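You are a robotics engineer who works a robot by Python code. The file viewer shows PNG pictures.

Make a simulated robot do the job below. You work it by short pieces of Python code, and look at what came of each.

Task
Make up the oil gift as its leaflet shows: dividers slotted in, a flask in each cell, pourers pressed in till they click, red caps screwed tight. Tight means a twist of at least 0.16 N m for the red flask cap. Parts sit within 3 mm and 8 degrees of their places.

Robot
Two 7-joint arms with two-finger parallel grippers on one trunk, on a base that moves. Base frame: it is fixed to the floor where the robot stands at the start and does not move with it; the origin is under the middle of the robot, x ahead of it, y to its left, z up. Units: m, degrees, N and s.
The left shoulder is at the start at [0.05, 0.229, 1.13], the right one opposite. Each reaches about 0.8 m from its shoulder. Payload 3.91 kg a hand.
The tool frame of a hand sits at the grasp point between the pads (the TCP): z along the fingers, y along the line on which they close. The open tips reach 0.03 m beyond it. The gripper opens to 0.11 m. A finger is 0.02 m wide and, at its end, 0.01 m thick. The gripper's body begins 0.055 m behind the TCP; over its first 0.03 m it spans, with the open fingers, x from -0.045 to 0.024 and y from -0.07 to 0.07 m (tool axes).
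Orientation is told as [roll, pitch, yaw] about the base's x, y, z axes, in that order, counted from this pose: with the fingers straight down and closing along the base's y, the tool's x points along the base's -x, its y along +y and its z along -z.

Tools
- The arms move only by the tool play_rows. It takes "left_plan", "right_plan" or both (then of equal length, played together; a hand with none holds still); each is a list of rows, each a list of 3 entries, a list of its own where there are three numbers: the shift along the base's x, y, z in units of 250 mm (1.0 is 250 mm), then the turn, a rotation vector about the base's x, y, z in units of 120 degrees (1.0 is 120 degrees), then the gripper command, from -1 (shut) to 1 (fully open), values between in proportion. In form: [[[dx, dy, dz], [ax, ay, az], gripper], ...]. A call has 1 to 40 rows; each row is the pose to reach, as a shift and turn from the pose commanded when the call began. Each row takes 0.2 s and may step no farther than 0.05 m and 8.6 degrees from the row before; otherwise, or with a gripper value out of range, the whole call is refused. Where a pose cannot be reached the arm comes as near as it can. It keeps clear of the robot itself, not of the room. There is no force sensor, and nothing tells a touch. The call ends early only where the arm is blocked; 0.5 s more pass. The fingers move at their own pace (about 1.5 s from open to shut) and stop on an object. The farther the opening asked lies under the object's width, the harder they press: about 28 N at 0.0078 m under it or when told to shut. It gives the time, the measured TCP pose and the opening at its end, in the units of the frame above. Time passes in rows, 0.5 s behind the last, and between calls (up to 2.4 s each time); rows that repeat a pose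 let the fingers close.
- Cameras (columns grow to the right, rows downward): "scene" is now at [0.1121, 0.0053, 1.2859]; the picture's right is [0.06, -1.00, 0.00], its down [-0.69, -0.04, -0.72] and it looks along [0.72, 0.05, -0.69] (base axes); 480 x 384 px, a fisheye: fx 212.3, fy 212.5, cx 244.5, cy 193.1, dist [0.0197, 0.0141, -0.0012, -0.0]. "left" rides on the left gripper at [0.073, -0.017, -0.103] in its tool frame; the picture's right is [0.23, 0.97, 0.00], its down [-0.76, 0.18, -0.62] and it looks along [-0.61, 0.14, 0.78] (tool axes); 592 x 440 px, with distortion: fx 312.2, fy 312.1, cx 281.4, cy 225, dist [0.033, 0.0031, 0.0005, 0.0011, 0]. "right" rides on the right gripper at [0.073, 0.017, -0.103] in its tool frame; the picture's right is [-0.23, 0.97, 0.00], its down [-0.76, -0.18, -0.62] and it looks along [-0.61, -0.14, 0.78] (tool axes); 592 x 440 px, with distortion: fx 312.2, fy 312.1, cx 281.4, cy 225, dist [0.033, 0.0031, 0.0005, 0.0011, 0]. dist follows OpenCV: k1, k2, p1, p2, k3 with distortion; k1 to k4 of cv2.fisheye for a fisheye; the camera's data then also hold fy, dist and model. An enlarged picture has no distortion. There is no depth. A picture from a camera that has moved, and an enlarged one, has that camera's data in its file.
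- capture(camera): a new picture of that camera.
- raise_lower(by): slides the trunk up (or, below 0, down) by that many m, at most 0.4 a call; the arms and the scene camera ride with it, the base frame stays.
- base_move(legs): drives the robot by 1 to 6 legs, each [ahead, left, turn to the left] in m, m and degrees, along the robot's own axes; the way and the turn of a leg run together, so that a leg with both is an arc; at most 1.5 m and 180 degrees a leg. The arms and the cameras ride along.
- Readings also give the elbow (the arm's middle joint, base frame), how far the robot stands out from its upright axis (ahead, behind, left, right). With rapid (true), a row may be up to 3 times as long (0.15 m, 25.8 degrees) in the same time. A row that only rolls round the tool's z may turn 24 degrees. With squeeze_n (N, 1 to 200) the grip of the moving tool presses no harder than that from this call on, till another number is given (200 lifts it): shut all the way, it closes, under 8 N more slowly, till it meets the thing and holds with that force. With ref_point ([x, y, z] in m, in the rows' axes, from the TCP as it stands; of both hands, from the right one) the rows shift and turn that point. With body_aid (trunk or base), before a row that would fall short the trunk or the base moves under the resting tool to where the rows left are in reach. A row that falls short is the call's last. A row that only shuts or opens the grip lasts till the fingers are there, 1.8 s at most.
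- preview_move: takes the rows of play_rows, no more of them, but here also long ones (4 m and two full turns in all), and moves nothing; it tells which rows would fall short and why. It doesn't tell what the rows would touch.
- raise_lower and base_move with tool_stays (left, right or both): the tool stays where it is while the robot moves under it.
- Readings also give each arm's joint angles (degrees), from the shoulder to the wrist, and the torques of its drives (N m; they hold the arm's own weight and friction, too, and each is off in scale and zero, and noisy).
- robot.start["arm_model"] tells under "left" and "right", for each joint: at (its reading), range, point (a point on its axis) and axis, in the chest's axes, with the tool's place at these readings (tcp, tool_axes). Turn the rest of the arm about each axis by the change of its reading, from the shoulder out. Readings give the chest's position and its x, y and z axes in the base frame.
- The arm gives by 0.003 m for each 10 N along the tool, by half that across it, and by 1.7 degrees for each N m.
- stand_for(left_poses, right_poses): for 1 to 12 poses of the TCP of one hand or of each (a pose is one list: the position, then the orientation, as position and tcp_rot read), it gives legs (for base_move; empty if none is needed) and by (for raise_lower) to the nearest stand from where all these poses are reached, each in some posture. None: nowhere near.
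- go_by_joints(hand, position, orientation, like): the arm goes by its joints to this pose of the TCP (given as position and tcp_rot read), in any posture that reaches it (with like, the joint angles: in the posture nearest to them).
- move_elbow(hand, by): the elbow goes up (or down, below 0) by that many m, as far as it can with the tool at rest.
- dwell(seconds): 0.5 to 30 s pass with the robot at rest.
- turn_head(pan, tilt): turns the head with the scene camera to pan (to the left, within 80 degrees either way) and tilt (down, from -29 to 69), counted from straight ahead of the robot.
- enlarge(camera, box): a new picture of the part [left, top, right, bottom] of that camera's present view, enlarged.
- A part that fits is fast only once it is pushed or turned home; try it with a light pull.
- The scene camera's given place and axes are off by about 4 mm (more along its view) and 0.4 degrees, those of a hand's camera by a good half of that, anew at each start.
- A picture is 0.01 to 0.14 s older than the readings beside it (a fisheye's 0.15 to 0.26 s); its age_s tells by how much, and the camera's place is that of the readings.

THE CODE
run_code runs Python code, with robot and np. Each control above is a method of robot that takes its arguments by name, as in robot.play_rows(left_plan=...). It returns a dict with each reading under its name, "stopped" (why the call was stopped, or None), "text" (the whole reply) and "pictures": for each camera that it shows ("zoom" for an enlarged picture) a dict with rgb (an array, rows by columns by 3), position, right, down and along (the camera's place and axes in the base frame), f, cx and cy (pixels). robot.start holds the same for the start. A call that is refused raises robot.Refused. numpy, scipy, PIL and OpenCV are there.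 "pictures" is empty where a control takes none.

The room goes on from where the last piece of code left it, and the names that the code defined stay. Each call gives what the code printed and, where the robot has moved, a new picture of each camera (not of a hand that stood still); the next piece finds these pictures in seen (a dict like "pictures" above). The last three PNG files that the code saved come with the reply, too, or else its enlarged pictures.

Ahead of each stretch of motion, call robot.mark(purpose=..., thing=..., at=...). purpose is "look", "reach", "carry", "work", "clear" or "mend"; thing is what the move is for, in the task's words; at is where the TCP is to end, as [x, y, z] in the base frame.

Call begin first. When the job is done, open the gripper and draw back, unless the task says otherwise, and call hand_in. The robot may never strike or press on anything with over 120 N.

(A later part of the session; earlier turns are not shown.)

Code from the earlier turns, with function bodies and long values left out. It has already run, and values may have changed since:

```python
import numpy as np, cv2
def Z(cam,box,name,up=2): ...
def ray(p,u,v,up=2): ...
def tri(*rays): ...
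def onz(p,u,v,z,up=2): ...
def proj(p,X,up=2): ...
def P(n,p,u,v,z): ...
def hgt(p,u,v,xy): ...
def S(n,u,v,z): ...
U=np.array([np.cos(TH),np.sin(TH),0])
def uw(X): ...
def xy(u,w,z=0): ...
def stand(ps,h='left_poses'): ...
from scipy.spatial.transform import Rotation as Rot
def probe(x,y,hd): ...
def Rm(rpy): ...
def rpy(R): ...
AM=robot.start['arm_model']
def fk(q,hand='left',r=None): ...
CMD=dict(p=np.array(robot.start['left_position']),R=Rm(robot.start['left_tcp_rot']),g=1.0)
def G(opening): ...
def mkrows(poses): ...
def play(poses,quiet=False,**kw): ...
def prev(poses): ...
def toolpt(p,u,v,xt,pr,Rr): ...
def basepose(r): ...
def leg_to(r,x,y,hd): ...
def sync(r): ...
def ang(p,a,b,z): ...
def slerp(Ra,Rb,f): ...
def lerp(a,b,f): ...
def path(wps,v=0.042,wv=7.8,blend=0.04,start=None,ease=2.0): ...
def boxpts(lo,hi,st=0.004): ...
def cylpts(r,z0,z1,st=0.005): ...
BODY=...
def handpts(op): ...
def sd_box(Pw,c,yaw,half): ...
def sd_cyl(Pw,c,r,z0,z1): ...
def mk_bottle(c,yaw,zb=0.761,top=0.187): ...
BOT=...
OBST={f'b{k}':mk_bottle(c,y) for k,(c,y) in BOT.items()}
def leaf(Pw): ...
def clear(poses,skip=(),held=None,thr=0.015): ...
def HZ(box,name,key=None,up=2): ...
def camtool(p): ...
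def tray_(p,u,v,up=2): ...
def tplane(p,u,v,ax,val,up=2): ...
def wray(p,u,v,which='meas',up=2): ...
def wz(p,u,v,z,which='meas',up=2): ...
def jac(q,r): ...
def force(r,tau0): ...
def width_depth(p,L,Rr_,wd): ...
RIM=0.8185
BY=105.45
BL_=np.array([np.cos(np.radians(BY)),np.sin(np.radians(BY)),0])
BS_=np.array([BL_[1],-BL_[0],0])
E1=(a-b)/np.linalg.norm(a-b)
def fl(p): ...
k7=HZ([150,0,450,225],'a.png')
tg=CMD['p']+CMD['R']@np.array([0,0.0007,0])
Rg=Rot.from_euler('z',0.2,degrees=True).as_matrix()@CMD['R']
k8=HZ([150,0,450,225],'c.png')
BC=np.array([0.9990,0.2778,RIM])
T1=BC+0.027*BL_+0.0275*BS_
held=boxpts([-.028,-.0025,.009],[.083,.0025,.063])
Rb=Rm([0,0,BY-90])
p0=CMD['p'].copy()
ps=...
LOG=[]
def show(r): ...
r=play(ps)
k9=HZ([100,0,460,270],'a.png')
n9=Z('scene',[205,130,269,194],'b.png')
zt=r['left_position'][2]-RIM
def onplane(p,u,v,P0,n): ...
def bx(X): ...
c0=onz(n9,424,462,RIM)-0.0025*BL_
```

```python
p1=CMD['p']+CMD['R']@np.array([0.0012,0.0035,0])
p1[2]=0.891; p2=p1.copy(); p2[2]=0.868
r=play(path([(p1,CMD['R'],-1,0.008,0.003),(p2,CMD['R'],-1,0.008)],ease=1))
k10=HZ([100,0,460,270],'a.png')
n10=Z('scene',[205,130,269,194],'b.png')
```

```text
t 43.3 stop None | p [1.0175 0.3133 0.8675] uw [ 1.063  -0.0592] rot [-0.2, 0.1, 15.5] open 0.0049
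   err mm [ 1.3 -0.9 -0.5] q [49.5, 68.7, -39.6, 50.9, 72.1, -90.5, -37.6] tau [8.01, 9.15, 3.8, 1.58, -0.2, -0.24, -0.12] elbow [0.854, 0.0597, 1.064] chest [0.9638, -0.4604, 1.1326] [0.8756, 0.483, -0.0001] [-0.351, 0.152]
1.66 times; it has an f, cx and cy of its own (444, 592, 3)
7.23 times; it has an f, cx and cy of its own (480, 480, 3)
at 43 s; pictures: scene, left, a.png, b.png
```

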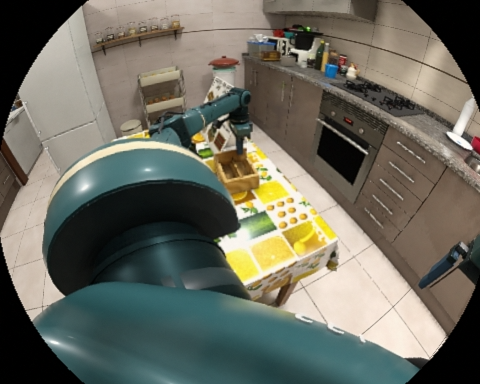

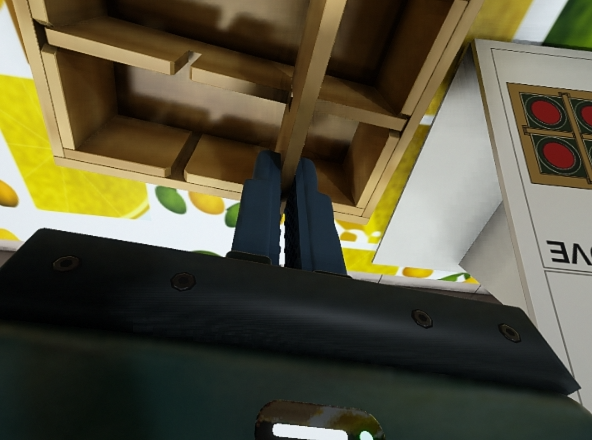

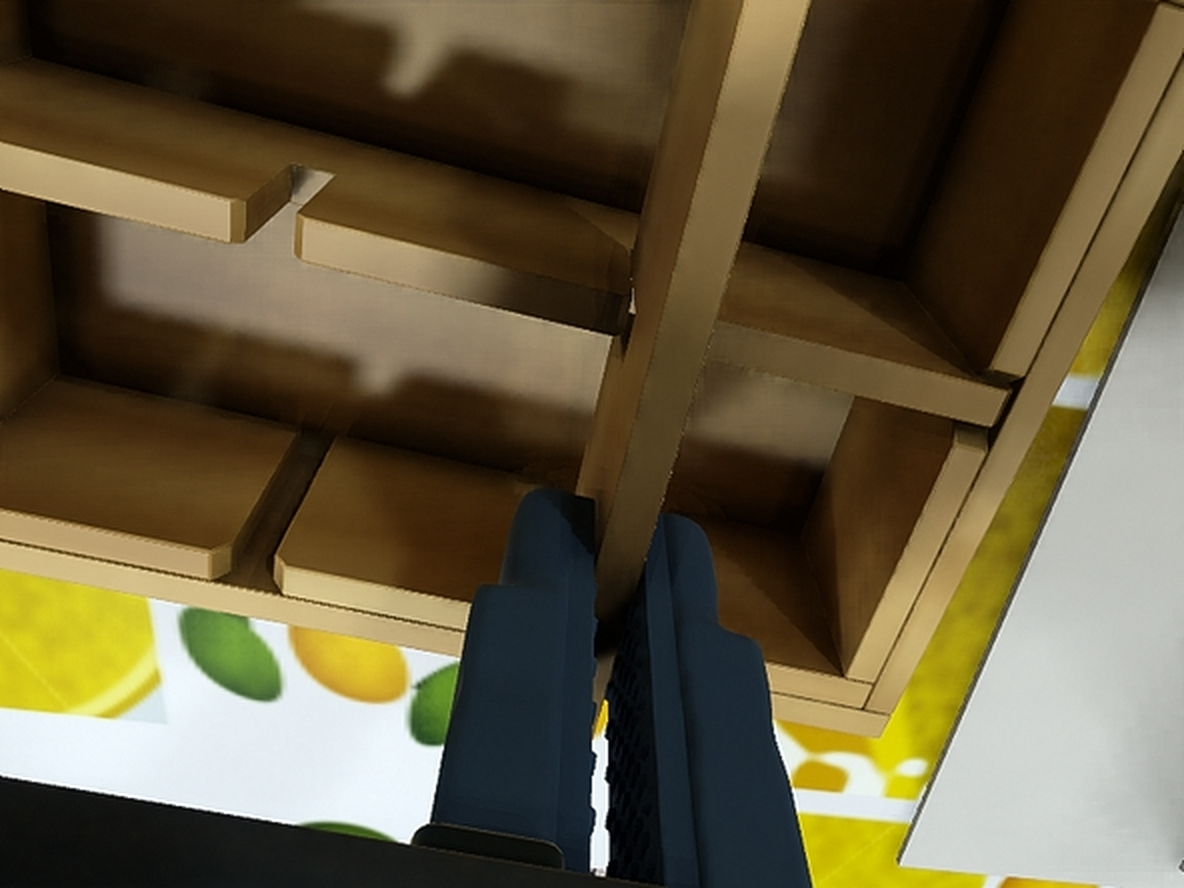

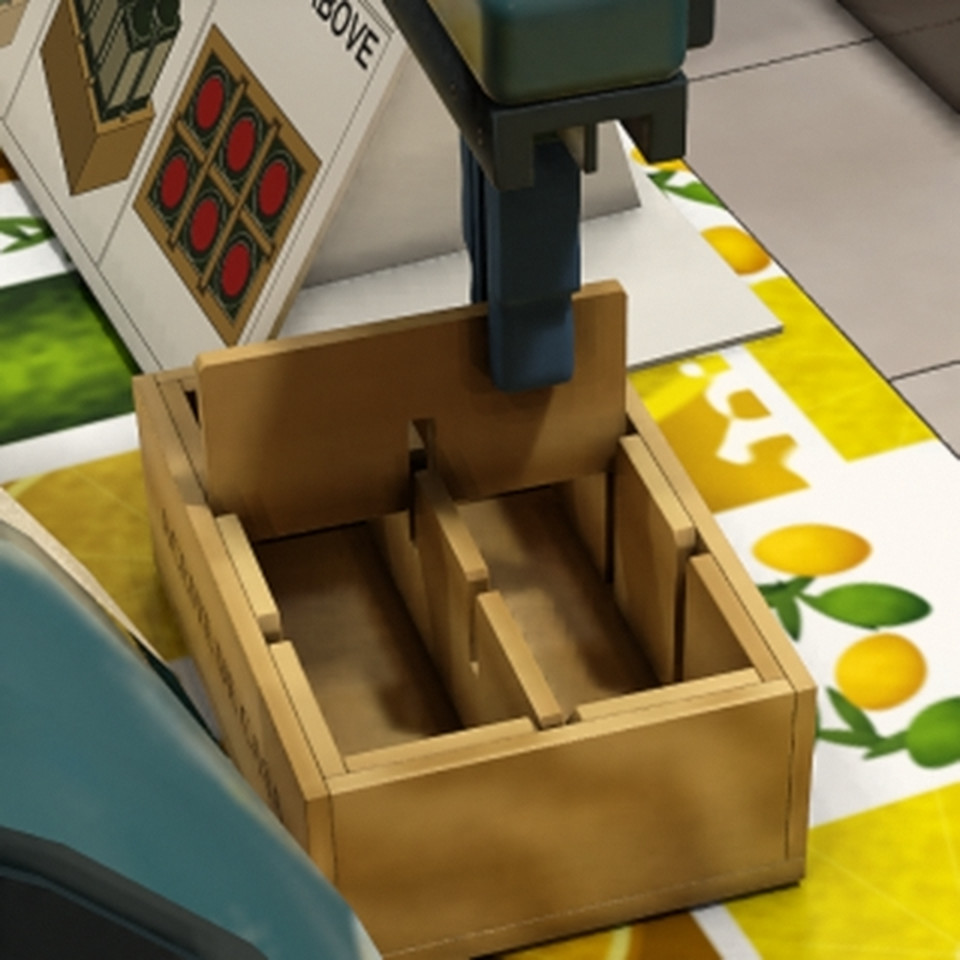

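```python
tau0=r['left_joint torques']
p2=CMD['p']+CMD['R']@np.array([-0.001,0,0]); p1=p2.copy(); p1[2]=0.86; p2[2]=0.8255
robot.mark(purpose='work',thing='short divider',at=fl(p2))
r=play(path([(p1,CMD['R'],-1,0.01),(p2,CMD['R'],-1,0.01)],ease=2))
print(force(r,tau0))
k11=HZ([100,0,460,270],'a.png')
n11=Z('scene',[205,130,269,194],'b.png')
```

```text
t 44.9 stop None | p [1.0189 0.3128 0.8275] uw [ 1.0641 -0.0601] rot [0.0, 0.0, 15.5] open 0.0049
   err mm [ 1.7 -1.7  2. ] q [46.3, 66.0, -39.7, 47.2, 71.9, -85.6, -39.0] tau [5.82, 7.39, 2.68, 2.29, 0.27, 0.35, -0.04] elbow [0.8585, 0.0595, 1.0491] chest [0.9638, -0.4617, 1.1322] [0.8755, 0.4832, 0.0007] [-0.351, 0.152]
[ 2.4  1.2 -6.1]
1.66 times; it has an f, cx and cy of its own (444, 592, 3)
7.23 times; it has an f, cx and cy of its own (480, 480, 3)
at 45 s; pictures: scene, left, a.png, b.png
```

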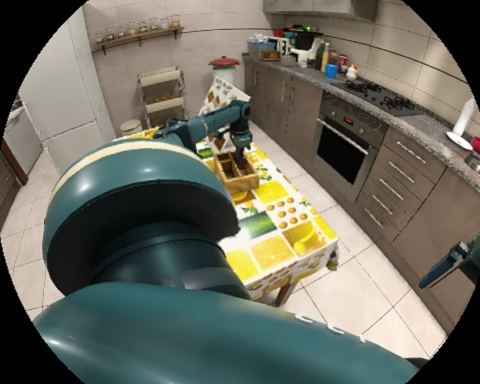

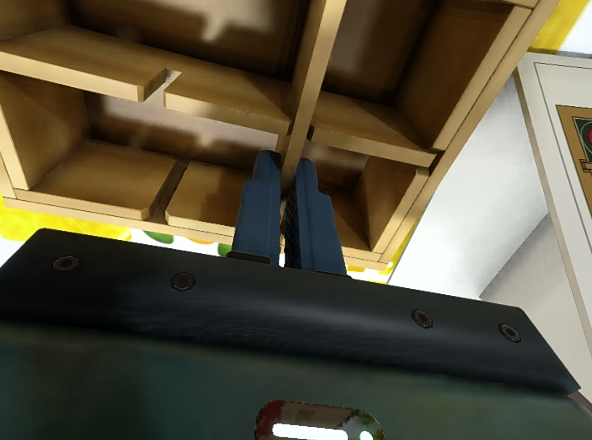

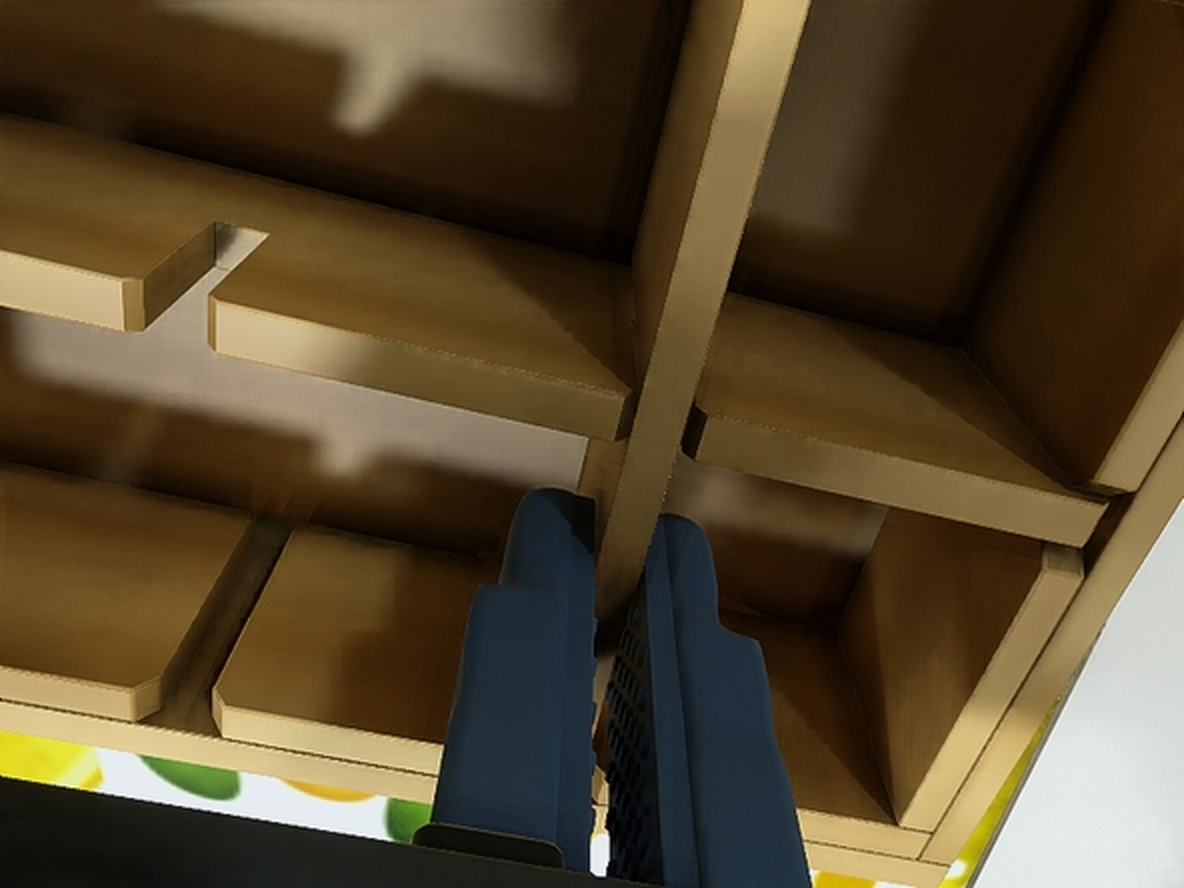

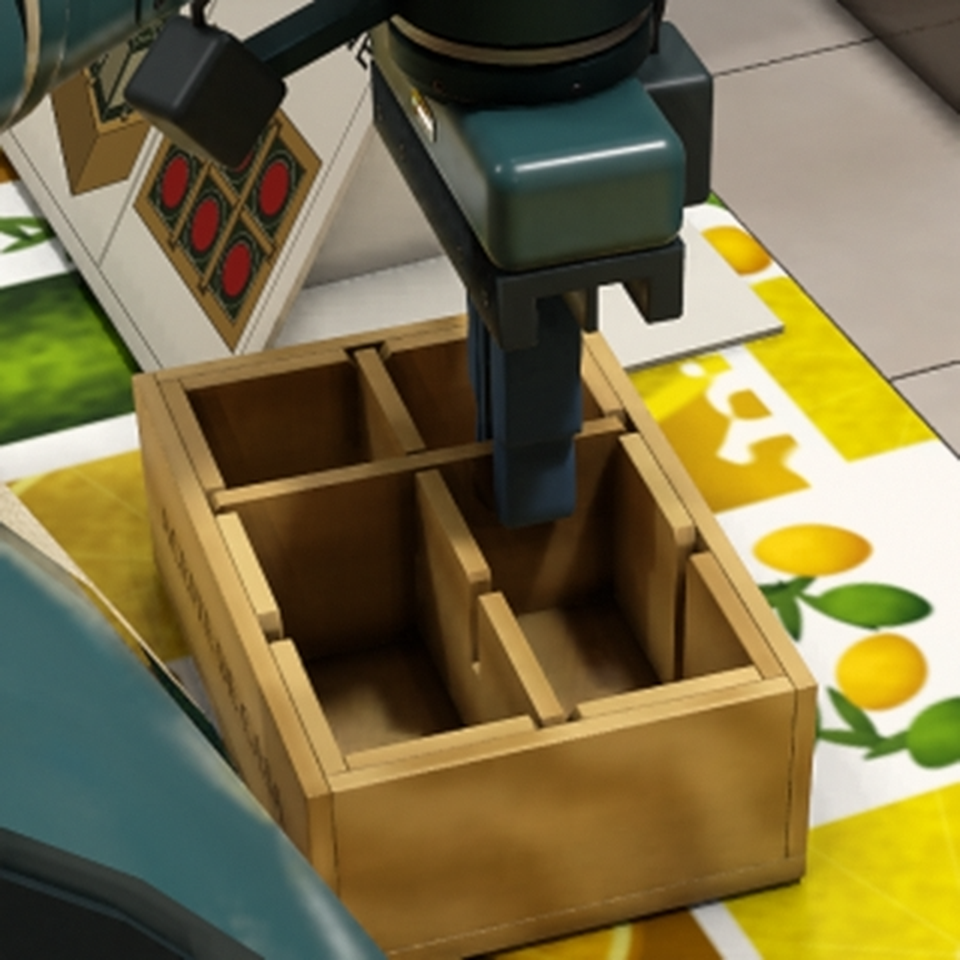

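```python
S2=wz(k7,459,851,0.8143)-0.0555*E1; print(S2,uw(S2))
AL=20
Rt=Rm([0,0,-68.8])@Rot.from_euler('y',AL,degrees=True).as_matrix(); print(Rt[:,2])
tip=S2-0.026*E1; tip[2]=0.795
g2p=tip-0.03*Rt[:,2]; print(g2p,uw(g2p))
p0=CMD['p'].copy()
rel=[(p0+[0,0,0.002],CMD['R'],G(0.024))]*2+path([(np.array([p0[0],p0[1],0.89]),CMD['R'],G(0.028))],start=(p0+[0,0,0.002],CMD['R'],G(0.024)))
pre=g2p+np.array([0,0,0.047])-0.008*E1
ps=path([(np.array([p0[0],p0[1],1.02]),Rm([0,0,5]),G(0.03),None,0.06),(np.array([pre[0],pre[1],1.03])-0.01*E1,Rt,G(0.03),None,0.06),(pre,Rt,G(0.03))],start=rel[-1])
full=rel+ps+path([(g2p,Rt,G(0.022))],start=ps[-1])
clear(full,thr=0.025);prev(full)
```

```text
[0.7711 0.0117 0.8143] [ 0.7273 -0.2565]
[-0.1237  0.3189 -0.9397]
[ 0.7842 -0.0221  0.8232] [ 0.7278 -0.2928]
rows 26 clearance {('hous', 'b6'): (0.0113, 26)}
left hand would fall short: row 18, 19, 20, 21, 22, 23, 24, 25, 26 (row 18: joint 4 at its end (1 is at the shoulder); short by 0.042 m and 8.0 degrees; the last pose is in reach with the trunk moved by 0.05 m; with body_aid the robot looks for a place from which the rows are in reach)
at 45 s; pictures: scene
```

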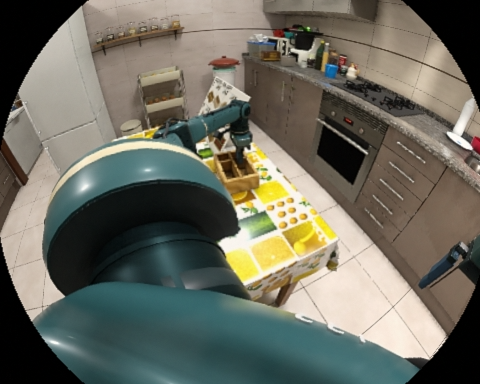

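```python
from scipy.optimize import least_squares
RNG=np.array(AM['left']['range'])
CH=dict(c=np.array([0.9639,-0.4605,1.1315]),C=np.array([[0.8756,0.483,0],[-0.483,0.8756,0],[0,0,1]]).T)
def ik(p,R,q0,dz=0,wq=0.002):
    c=CH['c']+[0,0,dz]; pl=CH['C'].T@(p-c); Rl=CH['C'].T@R; q0=np.array(q0,float)
    def f(q):
        P_,Rt_,_=fk(q); return np.concatenate([(P_-pl)*1000,Rot.from_matrix(Rt_@Rl.T).as_rotvec(degrees=True)*3,(q-q0)*wq*10])
    s=least_squares(f,np.clip(q0,RNG[:,0]+1.1,RNG[:,1]-1.1),bounds=(RNG[:,0]+1,RNG[:,1]-1))
    e=f(s.x); pts=fk(s.x)[2]
    return s.x.round(0),round(float(np.linalg.norm(e[:6])),1),(CH['C']@pts[3]+c).round(3)
Rp=Rm([0,0,BY-90])@Rot.from_euler('y',AL,degrees=True).as_matrix()
tp=BC-0.0245*BL_+0.026*BS_; tp[2]=0.799; tp=tp-0.03*Rp[:,2]
for dz in (0,0.04,0.06,0.08):
    print(dz)
    q0=[84,134,-111,106,86,-65,-125]
    for n,p,R in (('grasp',g2p,Rt),('pre',pre,Rt),('up.93',g2p+[0,0,.11],Rt),('up1.0 upright',np.array([g2p[0],g2p[1],1.0]),Rm([0,0,-68.8]))):
        q,e,el=ik(p,R,q0,dz); print('  ',n,q,e,uw(el),el[2])
    q,e,el=ik(tp,Rp,[46,66,-40,47,72,-85,-39],dz); print('   place',q,e,el)
```

```text
0
   grasp [  75.  146. -127.  143.   36.  -55.  -81.] 10.1 [ 0.4912 -0.3843] 1.183
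   pre [  52.  146. -109.  143.   56.  -38.  -85.] 32.9 [ 0.5352 -0.375 ] 1.278
   up.93 [ 61. 146. -90. 143.  78. -67. -94.] 48.8 [ 0.5187 -0.3763] 1.251
   up1.0 upright [ 101.  146.  -77.  138.   99. -114. -105.] 20.5 [ 0.4913 -0.3811] 1.088
   place [  53.   59.  -49.   49.   61. -102.  -29.] 0.0 [0.902 0.061 1.039]
0.04
   grasp [  86.  146. -138.  140.   25.  -59.  -80.] 0.0 [ 0.4848 -0.3872] 1.175
   pre [  73.  146. -125.  143.   39.  -52.  -82.] 18.7 [ 0.4947 -0.3834] 1.234
   up.93 [ 23. 146. -98. 143.  51. -18. -68.] 32.7 [ 0.6325 -0.3598] 1.396
   up1.0 upright [ 106.  146.  -88.  138.   90. -114. -106.] 27.8 [ 0.497 -0.38 ] 1.104
   place [ 52.  56. -50.  44.  60. -97. -31.] 0.0 [0.914 0.055 1.065]
0.06
   grasp [  90.  146. -143.  137.   22.  -59.  -80.] 0.0 [ 0.4854 -0.3885] 1.175
   pre [  79.  146. -132.  143.   31.  -56.  -80.] 8.8 [ 0.4877 -0.3851] 1.226
   up.93 [  50.  146. -108.  143.   55.  -38.  -83.] 28.3 [ 0.5396 -0.3745] 1.344
   up1.0 upright [  84.  146.  -90.  138.   91.  -91. -106.] 30.2 [ 0.4891 -0.3814] 1.218
   place [ 51.  53. -50.  40.  60. -94. -32.] 0.0 [0.922 0.052 1.078]
0.08
   grasp [  79.  129. -146.  134.   14.  -52.  -56.] 0.1 [ 0.5393 -0.3147] 1.231
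   pre [  84.  146. -138.  142.   24.  -59.  -78.] 0.0 [ 0.4848 -0.3872] 1.223
   up.93 [  63.  146. -116.  143.   48.  -47.  -84.] 22.3 [ 0.5087 -0.3801] 1.314
   up1.0 upright [  43.  146.  -90.  138.   99.  -49. -109.] 24.2 [ 0.5638 -0.3696] 1.39
   place [ 51.  51. -51.  35.  60. -91. -33.] 0.0 [0.934 0.048 1.091]
at 45 s; pictures: none, as the robot has not moved
```

```python
c6=wz(k7,572,868,0.761);print('b6 corner',uw(c6),'b5 corner',uw(wz(k7,1035,848,0.761)),'b3 corner',uw(wz(k7,908,257,0.761)),uw(wz(k8,995,325,0.761)))
for k,(c,y) in BOT.items():
    print(k,uw(c),[tuple(uw(c+0.0304*np.array([np.cos(a),np.sin(a),0]))) for a in np.radians(y+45+np.arange(4)*90)])
BODY['back']=boxpts([-.045,-.03,-.105],[-.026,.03,-.06])
BODY['hous']=boxpts([-.0245,-.0565,-.10],[.0245,.0565,-.054],0.003)
def cl1(p,R,op=0.022):
    o={}
    for n,pts in handpts(op).items():
        for k,fn in OBST.items():
            d=fn(pts@R.T+p).min()
            if d<0.02:o[(n,k)]=round(float(d),4)
    return o
for AL,to,tz in ((25,0.028,0.797),(28,0.028,0.797),(30,0.028,0.797),(30,0.029,0.798)):
    Rt=Rm([0,0,111.2])@Rot.from_euler('y',AL,degrees=True).as_matrix()
    tip=S2+to*E1; tip[2]=tz; g2p=tip-0.03*Rt[:,2]
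    q,e,el=ik(g2p,Rt,[81,137,-102,108,90,-90,52])
    print(AL,to,uw(g2p),g2p[2],cl1(g2p,Rt),q,e,uw(el),el[2])
    Rp=Rm([0,0,BY-90])@Rot.from_euler('y',AL,degrees=True).as_matrix()
    tp=BC-0.0245*BL_+(to-0.001)*BS_; tp[2]=tz+0.004; tp=tp-0.03*Rp[:,2]
    print('   place',ik(tp,Rp,[46,66,-40,47,72,-85,-39]),ik(tp+[0,0,0.15],Rp,[46,66,-40,47,72,-85,-39]),'finger edge at rim',to+(0.8143-tz)*np.tan(np.radians(AL))+0.0105/np.cos(np.radians(AL)))
```

```text
b6 corner [ 0.7579 -0.2393] b5 corner [ 0.853  -0.2096] b3 corner [ 0.7765 -0.1093] [ 0.7769 -0.1092]
1 [ 0.5843 -0.0362] [(np.float64(0.5954), np.float64(-0.0079)), (np.float64(0.556), np.float64(-0.0251)), (np.float64(0.5733), np.float64(-0.0645)), (np.float64(0.6127), np.float64(-0.0472))]
2 [ 0.5773 -0.1833] [(np.float64(0.6008), np.float64(-0.164)), (np.float64(0.5581), np.float64(-0.1597)), (np.float64(0.5537), np.float64(-0.2025)), (np.float64(0.5965), np.float64(-0.2068))]
3 [ 0.8029 -0.0923] [(np.float64(0.8278), np.float64(-0.075)), (np.float64(0.7855), np.float64(-0.0673)), (np.float64(0.7779), np.float64(-0.1096)), (np.float64(0.8202), np.float64(-0.1173))]
4 [ 0.885 -0.1  ] [(np.float64(0.876), np.float64(-0.071)), (np.float64(0.8559), np.float64(-0.109)), (np.float64(0.8939), np.float64(-0.1291)), (np.float64(0.914), np.float64(-0.091))]
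5 [ 0.8702 -0.2361] [(np.float64(0.8965), np.float64(-0.2208)), (np.float64(0.855), np.float64(-0.2098)), (np.float64(0.844), np.float64(-0.2514)), (np.float64(0.8855), np.float64(-0.2624))]
6 [ 0.7892 -0.2449] [(np.float64(0.7943), np.float64(-0.2149)), (np.float64(0.7592), np.float64(-0.2397)), (np.float64(0.784), np.float64(-0.2749)), (np.float64(0.8191), np.float64(-0.2501))]
25 0.028 [ 0.7267 -0.2158] 0.8241892336110995 {('hous', 'b6'): 0.0064, ('cam', 'b6'): 0.0075, ('fing', 'b6'): 0.0106} [  94.  134. -115.  101.  102.  -85.   46.] 0.0 [ 0.5252 -0.3297] 1.109
   place (array([  58.,   55.,  -52.,   42.,   57., -105.,  -32.]), 0.0, array([0.928, 0.059, 1.039])) (array([  94.,   63.,  -93.,   51.,   79., -114.,  -28.]), 0.0, array([0.908, 0.074, 1.141])) finger edge at rim 0.04765259063518763
28 0.028 [ 0.7267 -0.2144] 0.8234884277857678 {('hous', 'b6'): 0.0101, ('cam', 'b6'): 0.0085, ('fing', 'b6'): 0.0106} [  95.  133. -116.   98.  104.  -87.   45.] 0.0 [ 0.5308 -0.3232] 1.106
   place (array([  60.,   52.,  -54.,   37.,   55., -106.,  -33.]), 0.0, array([0.945, 0.057, 1.04 ])) (array([  97.,   60., -100.,   47.,   82., -114.,  -29.]), 0.0, array([0.922, 0.073, 1.148])) finger edge at rim 0.049090558699978484
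30 0.028 [ 0.7267 -0.2135] 0.8229807621135332 {('hous', 'b6'): 0.0126, ('cam', 'b6'): 0.0085, ('fing', 'b6'): 0.0107} [  95.  132. -117.   96.  106.  -89.   44.] 0.0 [ 0.5354 -0.3196] 1.104
   place (array([  62.,   50.,  -56.,   33.,   54., -107.,  -35.]), 0.0, array([0.958, 0.055, 1.041])) (array([  98.,   58., -104.,   45.,   84., -114.,  -30.]), 0.0, array([0.931, 0.072, 1.151])) finger edge at rim 0.05011251530996266
30 0.029 [ 0.7267 -0.2125] 0.8239807621135332 {('hous', 'b6'): 0.0134, ('cam', 'b6'): 0.0085, ('fing', 'b6'): 0.0109} [  95.  131. -117.   95.  106.  -89.   44.] 0.0 [ 0.5354 -0.3196] 1.104
   place (array([  62.,   49.,  -56.,   33.,   53., -107.,  -35.]), 0.0, array([0.959, 0.055, 1.042])) (array([  98.,   58., -105.,   45.,   84., -114.,  -30.]), 0.0, array([0.933, 0.072, 1.152])) finger edge at rim 0.05053516504077303
at 45 s; pictures: none, as the robot has not moved
```

```python
AL=27; to=0.0275
RyA=Rot.from_euler('y',AL,degrees=True).as_matrix()
Rt=Rm([0,0,111.2])@RyA
tip=S2+to*E1; tip[2]=0.797; g2p=tip-0.03*Rt[:,2]
pre=g2p+np.array([0,0,0.04])+0.012*E1
ps=path([(np.array([p0[0],p0[1],1.02]),Rm([0,0,30]),G(0.03),None,0.06),(np.array([pre[0],pre[1],1.03])+0.012*E1,Rt,G(0.03),None,0.06),(pre,Rt,G(0.028))],start=rel[-1],wv=8.3)
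full=rel+ps+path([(g2p,Rt,G(0.018))],start=ps[-1])
clear(full,thr=0.025);prev(full)
```

```text
rows 26 clearance {('hous', 'b6'): (0.0085, 26), ('cam', 'b6'): (0.0085, 26), ('fing', 'b6'): (0.0121, 26)}
every row is in reach
at 45 s; pictures: scene
```

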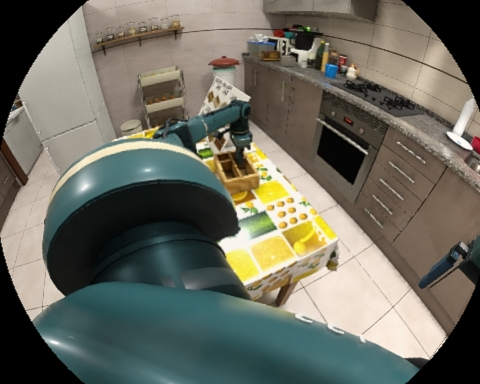

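```python
robot.mark(purpose='clear',thing='short divider',at=fl(rel[-1][0]))
r=play(rel)
k12=HZ([60,0,460,300],'c.png')
robot.mark(purpose='reach',thing='short divider',at=fl(g2p))
r=play(ps)
k13=HZ([100,0,500,300],'a.png')
```

```text
t 46.5 stop None | p [1.0173 0.3163 0.8882] uw [ 1.0639 -0.0563] rot [0.0, 0.0, 15.4] open 0.028
   err mm [ 0.1  1.8 -1.8] q [51.8, 68.8, -38.4, 51.3, 70.4, -93.5, -37.7] tau [8.19, 8.33, 3.68, 2.1, 0.06, -0.01, -0.12] elbow [0.8524, 0.0633, 1.0689] chest [0.9639, -0.4615, 1.1315] [0.8756, 0.483, 0.0] [-0.351, 0.152]
1.50 times; it has an f, cx and cy of its own (444, 592, 3)
t 50.7 stop None | p [0.7524 0.061  0.8626] uw [ 0.7268 -0.2038] rot [0.2, 27.1, 111.2] open 0.0291
   err mm [ 0.4 -0.3 -1.1] q [64.7, 128.0, -104.3, 98.5, 122.6, -74.7, 38.1] tau [-4.25, 5.95, 4.18, -0.38, 0.25, -0.37, -0.06] elbow [0.6324, -0.0895, 1.2032] chest [0.9644, -0.4599, 1.1328] [0.8756, 0.483, -0.0001] [-0.351, 0.152]
1.50 times; it has an f, cx and cy of its own (444, 592, 3)
at 51 s; pictures: scene, left, c.png, a.png
```

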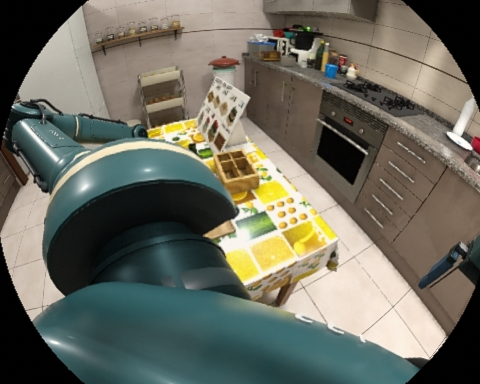

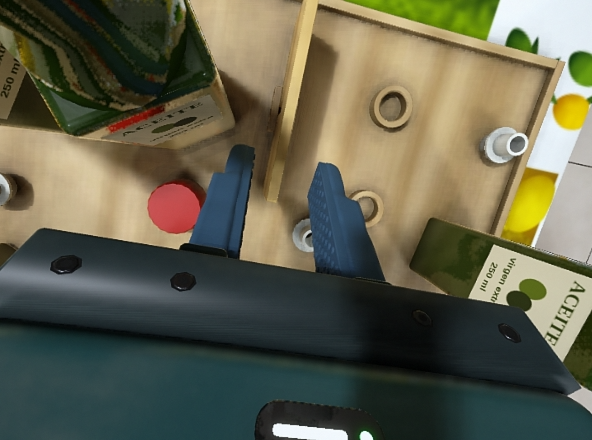

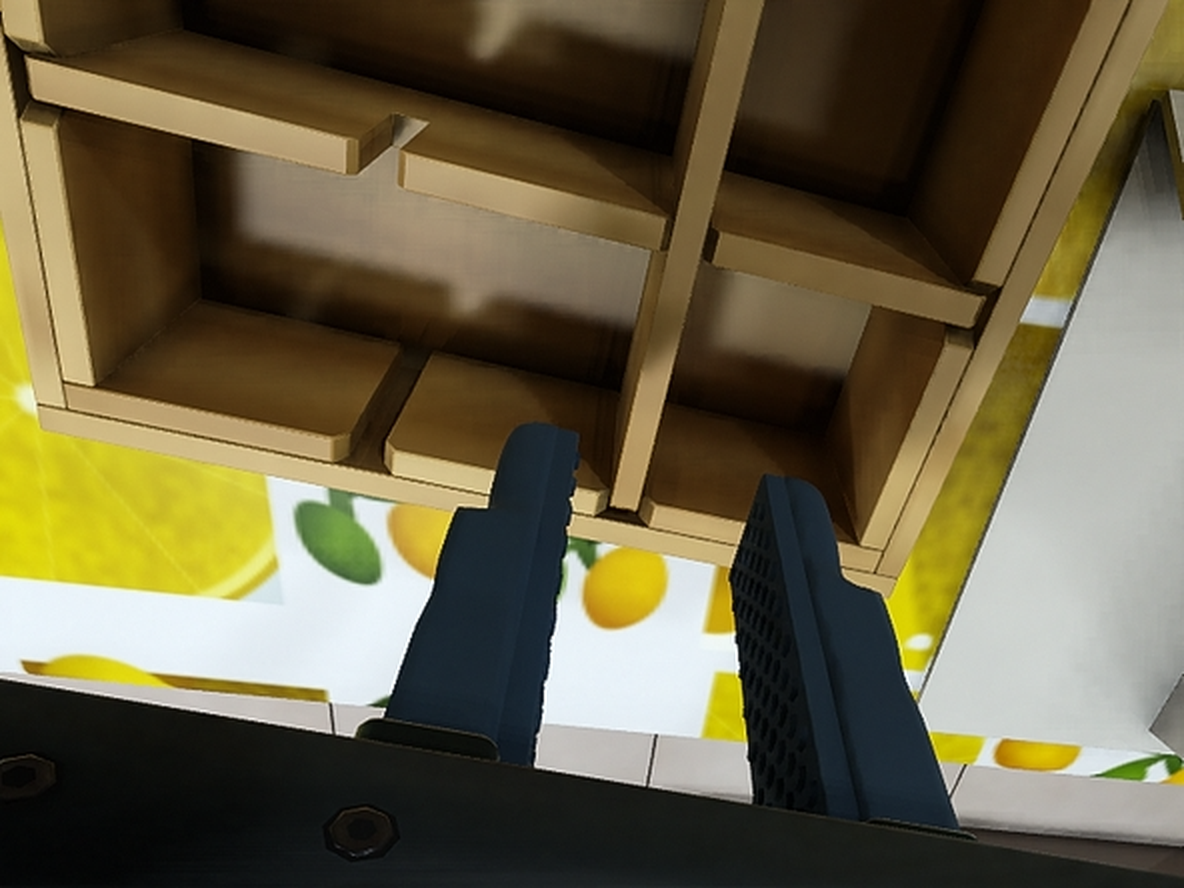

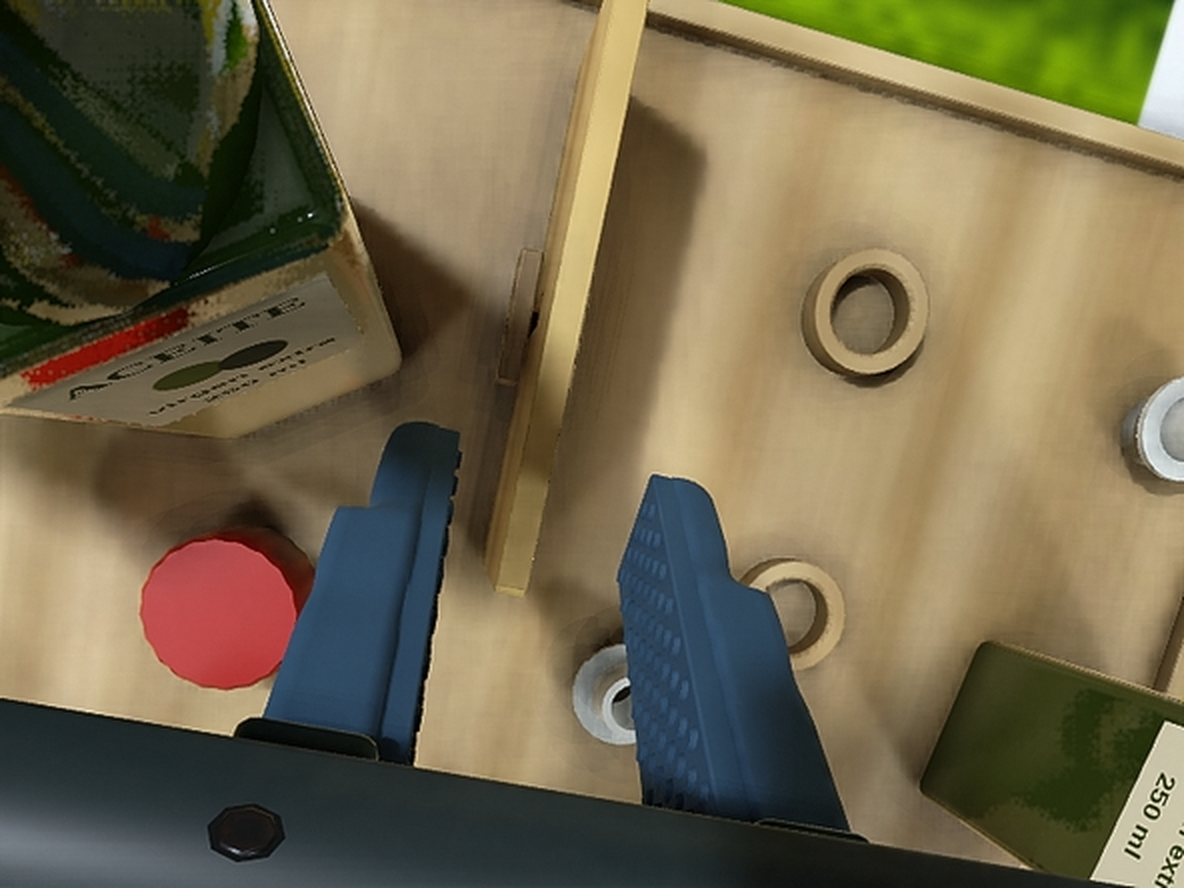

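```python
A=wz(k13,511,595,0.8143);B=wz(k13,627,0,0.8143);print('end',A,uw(A),'other',uw(B),np.degrees(np.arctan2(*(A-B)[1::-1])),'expected end',uw(S2+0.0555*E1))
print('b6 corners',uw(wz(k13,401,366,0.761)),uw(wz(k13,235,437,0.761)),'top',tri(wray(k13,340,228),(wz(k13,401,366,0.761),np.array([0,0,1.]))))
print('b2 corners',uw(wz(k13,985,641,0.761)),uw(wz(k13,920,788,0.761)))
print('box in k12',[bx(wz(k12,*q,RIM)) for q in ((347,156),(404,168),(335,449),(393,461),(626,510),(742,0),(67,407),(877,573),(28,78),(977,310))])
```

```text
end [0.7513 0.0645 0.8143] [ 0.727  -0.2002] other [ 0.7292 -0.3022] 111.52197465176589 expected end [ 0.7266 -0.201 ]
b6 corners [ 0.7576 -0.2406] [ 0.7914 -0.2166] top (array([0.7942, 0.0375, 0.8924]), array([0.4, 0.4]))
b2 corners [ 0.597  -0.2073] [ 0.6022 -0.1652]
box in k12 [array([-0.0032, -0.0282,  0.8185]), array([-0.0036, -0.0189,  0.8185]), array([ 0.0509, -0.0291,  0.8185]), array([ 0.0509, -0.0176,  0.8185]), array([0.0512, 0.0307, 0.8185]), array([-0.0384,  0.0296,  0.8185]), array([ 0.0537, -0.0801,  0.8185]), array([0.0539, 0.0878, 0.8185]), array([-0.003 , -0.0777,  0.8185]), array([-0.0038,  0.0845,  0.8185])]
at 51 s; pictures: none, as the robot has not moved
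```

```python
tg=g2p+0.0004*U+0.001*E1
Rg=Rot.from_euler('z',0.2,degrees=True).as_matrix()@Rt
robot.mark(purpose='reach',thing='short divider',at=fl(tg))
r=play(path([(tg,Rg,G(0.018))],v=0.02)+[(tg,Rg,-1.0)])
k14=HZ([100,0,500,300],'a.png')
P_,R_=np.array(r['left_position']),Rm(r['left_tcp_rot'])
dc=A-0.0555*E1; print('divider top centre in tool',R_.T@(dc-P_),'TCP offset',(P_-dc)@E1,P_[2]-0.761)
loc=boxpts([-.0555,-.0025,-0.053],[.0555,.0025,0])
held=(np.outer(loc[:,0],E1)+np.outer(loc[:,1],U)+np.outer(loc[:,2],[0,0,1])+dc-P_)@R_
off2=(P_-dc)@E1
Rp=Rm([0,0,BY-90])@RyA
T2=BC+(-0.0235)*BL_+(off2-0.001)*BS_
p0=CMD['p'].copy()
ps=path([(p0+[0,0,0.025]+0.003*E1,CMD['R'],-1,0.025,0),(np.array([p0[0],p0[1],0.96])+0.02*E1,CMD['R'],-1,None,0.03),(np.array([p0[0],p0[1],1.05])+0.02*E1,Rm([0,0,100])@RyA,-1,None,0.04),(np.array([T2[0],T2[1],1.05])-0.02*BS_,Rm([0,0,25])@RyA,-1,None,0.06),(np.array([T2[0],T2[1],0.895]),Rp,-1)],wv=8.3)
clear(ps,held=held,thr=0.02);prev(ps+path([(np.array([T2[0],T2[1],0.824]),Rp,-1)],start=ps[-1]))
```

```text
t 52.5 stop None | p [0.7567 0.0505 0.8252] uw [ 0.7272 -0.2152] rot [0.4, 27.1, 111.3] open 0.0051
   err mm [ 0.4 -0.7  1.5] q [67.4, 125.1, -111.4, 98.6, 121.1, -69.0, 38.3] tau [-3.97, 4.03, 4.23, -0.14, 0.47, -0.27, -0.03] elbow [0.6338, -0.08, 1.1897] chest [0.9644, -0.4602, 1.1321] [0.8756, 0.4831, 0.0001] [-0.351, 0.152]
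1.50 times; it has an f, cx and cy of its own (444, 592, 3)
divider top centre in tool [ 0.0311 -0.      0.0282] TCP offset 0.040525300333689195 0.06420000000000003
rows 20 clearance {('hous', 'b6'): (0.0095, 1), ('cam', 'b6'): (0.0079, 1)}
left hand would fall short: row 19, 20, 21, 22, 23, 24 (row 19: joint 1 at its end (1 is at the shoulder); short by 0.007 m and 0.0 degrees; another posture of the arm reaches the last pose; with body_aid the robot looks for a place from which the rows are in reach)
at 53 s; pictures: scene, left, a.png
```

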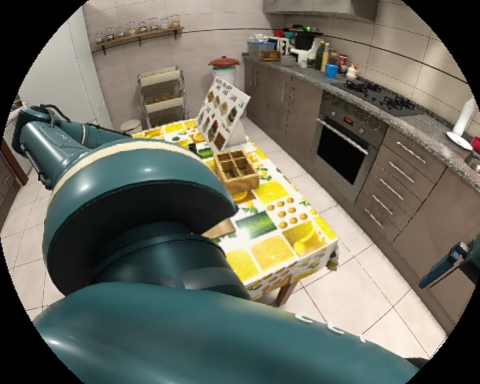

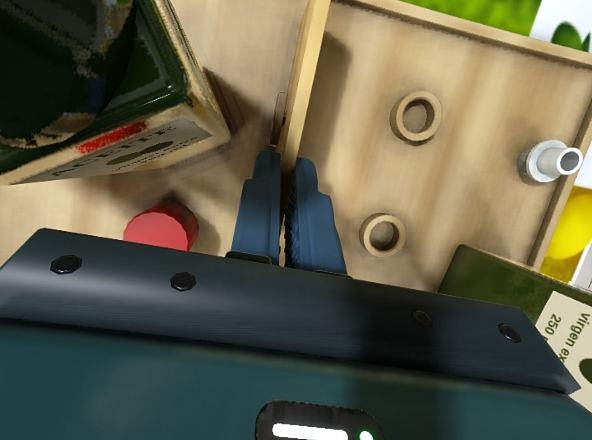

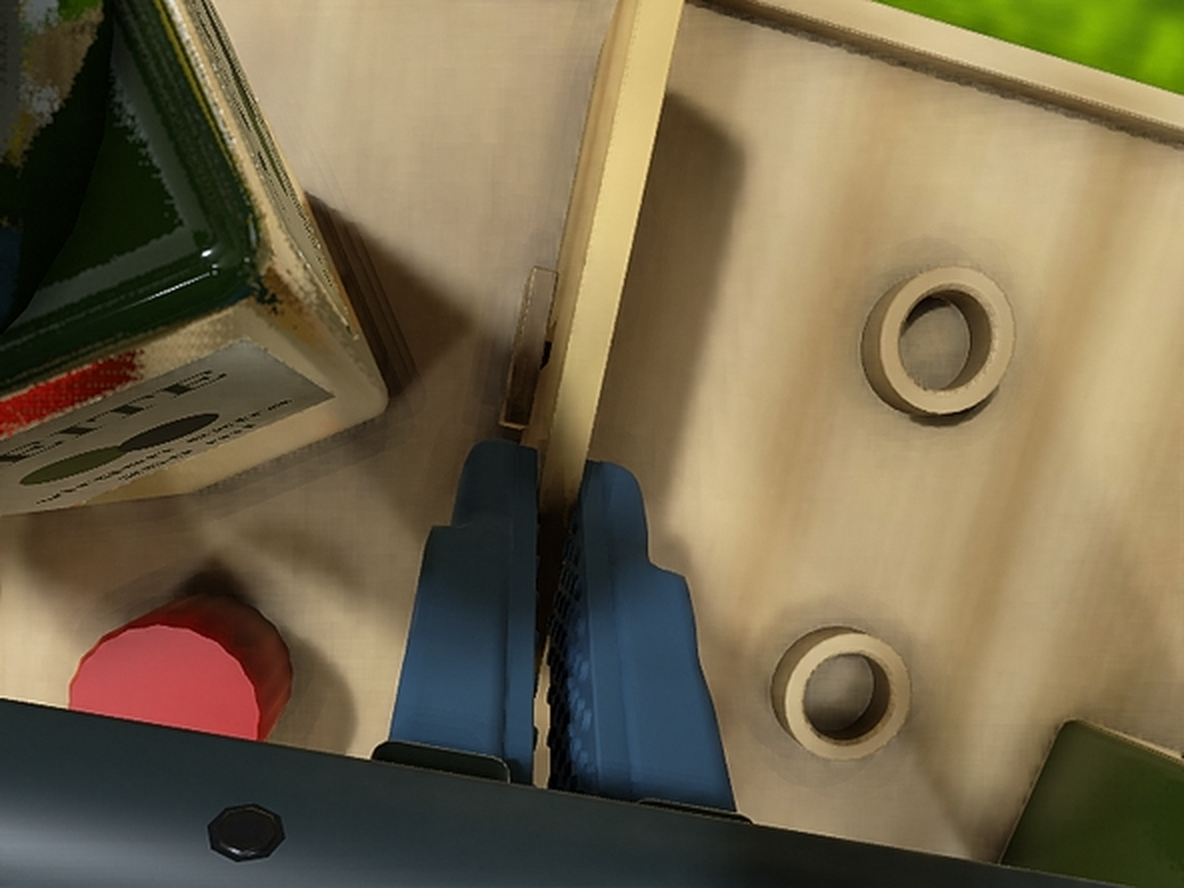

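```python
def Ry(a): return Rot.from_euler('y',a,degrees=True).as_matrix()
for tl,zz in ((27,0.985),(20,0.995),(15,1.0)):
    ps=path([(p0+[0,0,0.025]+0.003*E1,CMD['R'],-1,0.025,0),(np.array([p0[0],p0[1],0.93])+0.02*E1,CMD['R'],-1,None,0.03),(xy(0.73,-0.17,zz),Rm([0,0,75])@Ry(tl),-1,None,0.03),(xy(0.83,-0.165,zz),Rm([0,0,30])@Ry(tl),-1,None,0.04),(xy(1.05,-0.14,zz-0.01),Rm([0,0,17])@Ry(tl),-1,None,0.05),(np.array([T2[0],T2[1],0.895]),Rp,-1)],wv=8.3)
    clear(ps,held=held,thr=0.025);prev(ps+path([(np.array([T2[0],T2[1],0.824]),Rp,-1)],start=ps[-1]))
    if tl==27: ps27=ps
    if tl==20: ps20=ps
    if tl==15: ps15=ps
```

```text
rows 21 clearance {('hous', 'b6'): (0.0095, 1), ('cam', 'b6'): (0.0079, 1), ('fing', 'b6'): (0.0211, 1), ('held', 'b4'): (0.0246, 17)}
left hand would fall short: row 21, 22, 23, 24, 25 (row 21: joint 1 at its end (1 is at the shoulder); short by 0.009 m and 0.0 degrees; another posture of the arm reaches the last pose; with body_aid the robot looks for a place from which the rows are in reach)
rows 22 clearance {('hous', 'b6'): (0.0095, 1), ('cam', 'b6'): (0.0079, 1), ('fing', 'b6'): (0.0211, 1)}
left hand would fall short: row 22, 23, 24, 25, 26 (row 22: joint 1 at its end (1 is at the shoulder); short by 0.008 m and 1.0 degrees; another posture of the arm reaches the last pose; with body_aid the robot looks for a place from which the rows are in reach)
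rows 22 clearance {('hous', 'b6'): (0.0095, 1), ('cam', 'b6'): (0.0079, 1), ('fing', 'b6'): (0.0211, 1), ('held', 'b4'): (0.024, 17)}
every row is in reach
at 53 s; pictures: scene
```

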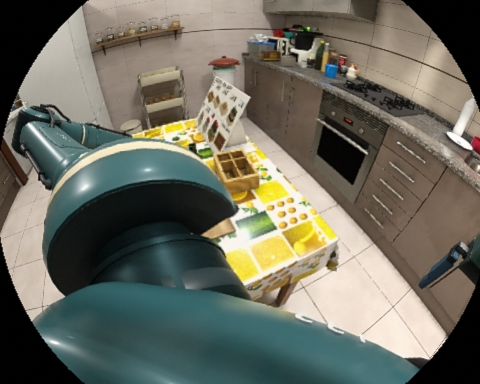

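```python
tl,zz=10,1.01
ps=path([(p0+[0,0,0.025]+0.003*E1,CMD['R'],-1,0.025,0),(np.array([p0[0],p0[1],0.93])+0.02*E1,CMD['R'],-1,None,0.03),(xy(0.73,-0.17,zz),Rm([0,0,75])@Ry(15),-1,None,0.03),(xy(0.83,-0.168,zz),Rm([0,0,30])@Ry(tl),-1,None,0.04),(xy(1.065,-0.145,zz-0.01),Rm([0,0,17])@Ry(tl),-1,None,0.05),(np.array([T2[0],T2[1],0.93]),Rm([0,0,BY-90])@Ry(17),-1,None,0.02),(np.array([T2[0],T2[1],0.895]),Rp,-1)],wv=8.3)
clear(ps,held=held,thr=0.025);pv=prev(ps+path([(np.array([T2[0],T2[1],0.824]),Rp,-1)],start=ps[-1]))
print('lowest',min((held@R.T+p)[:,2].min() for p,R,g in ps[-8:]))
if pv.get('every row is in reach'):
    robot.mark(purpose='carry',thing='short divider',at=fl([T2[0],T2[1],0.828]))
    r=play(ps)
    k15=HZ([100,0,500,300],'a.png')
    n15=Z('scene',[205,130,269,194],'b.png')
```

```text
rows 23 clearance {('hous', 'b6'): (0.0095, 1), ('cam', 'b6'): (0.0079, 1), ('fing', 'b6'): (0.0211, 1)}
every row is in reach
lowest 0.8309166570848825
at 53 s; pictures: scene
```

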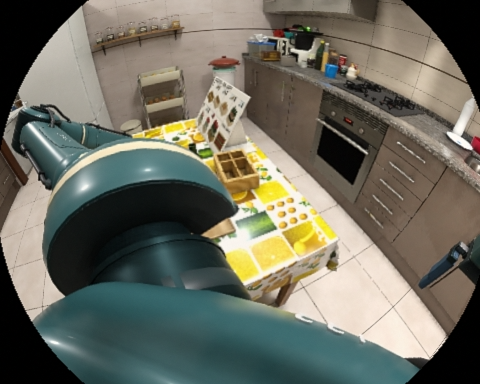

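```python
def ok(pv): return pv['text'].startswith('every row is in reach')
assert ok(pv)
robot.mark(purpose='carry',thing='short divider',at=fl([T2[0],T2[1],0.828]))
r=play(ps)
k15=HZ([100,0,500,300],'a.png')
n15=Z('scene',[205,130,269,194],'b.png')
```

```text
t 57.6 stop None | p [1.0453 0.2661 0.895 ] uw [ 1.0727 -0.1131] rot [0.2, 27.0, 15.6] open 0.005
   err mm [1.9 0.4 0. ] q [68.0, 57.9, -61.0, 46.0, 61.1, -112.7, -30.7] tau [10.91, 4.48, 2.95, 1.56, -0.24, -0.58, -0.11] elbow [0.9237, 0.0694, 1.0756] chest [0.9644, -0.4604, 1.132] [0.8756, 0.483, 0.0001] [-0.351, 0.152]
1.50 times; it has an f, cx and cy of its own (444, 592, 3)
7.23 times; it has an f, cx and cy of its own (480, 480, 3)
at 58 s; pictures: scene, left, a.png, b.png
```

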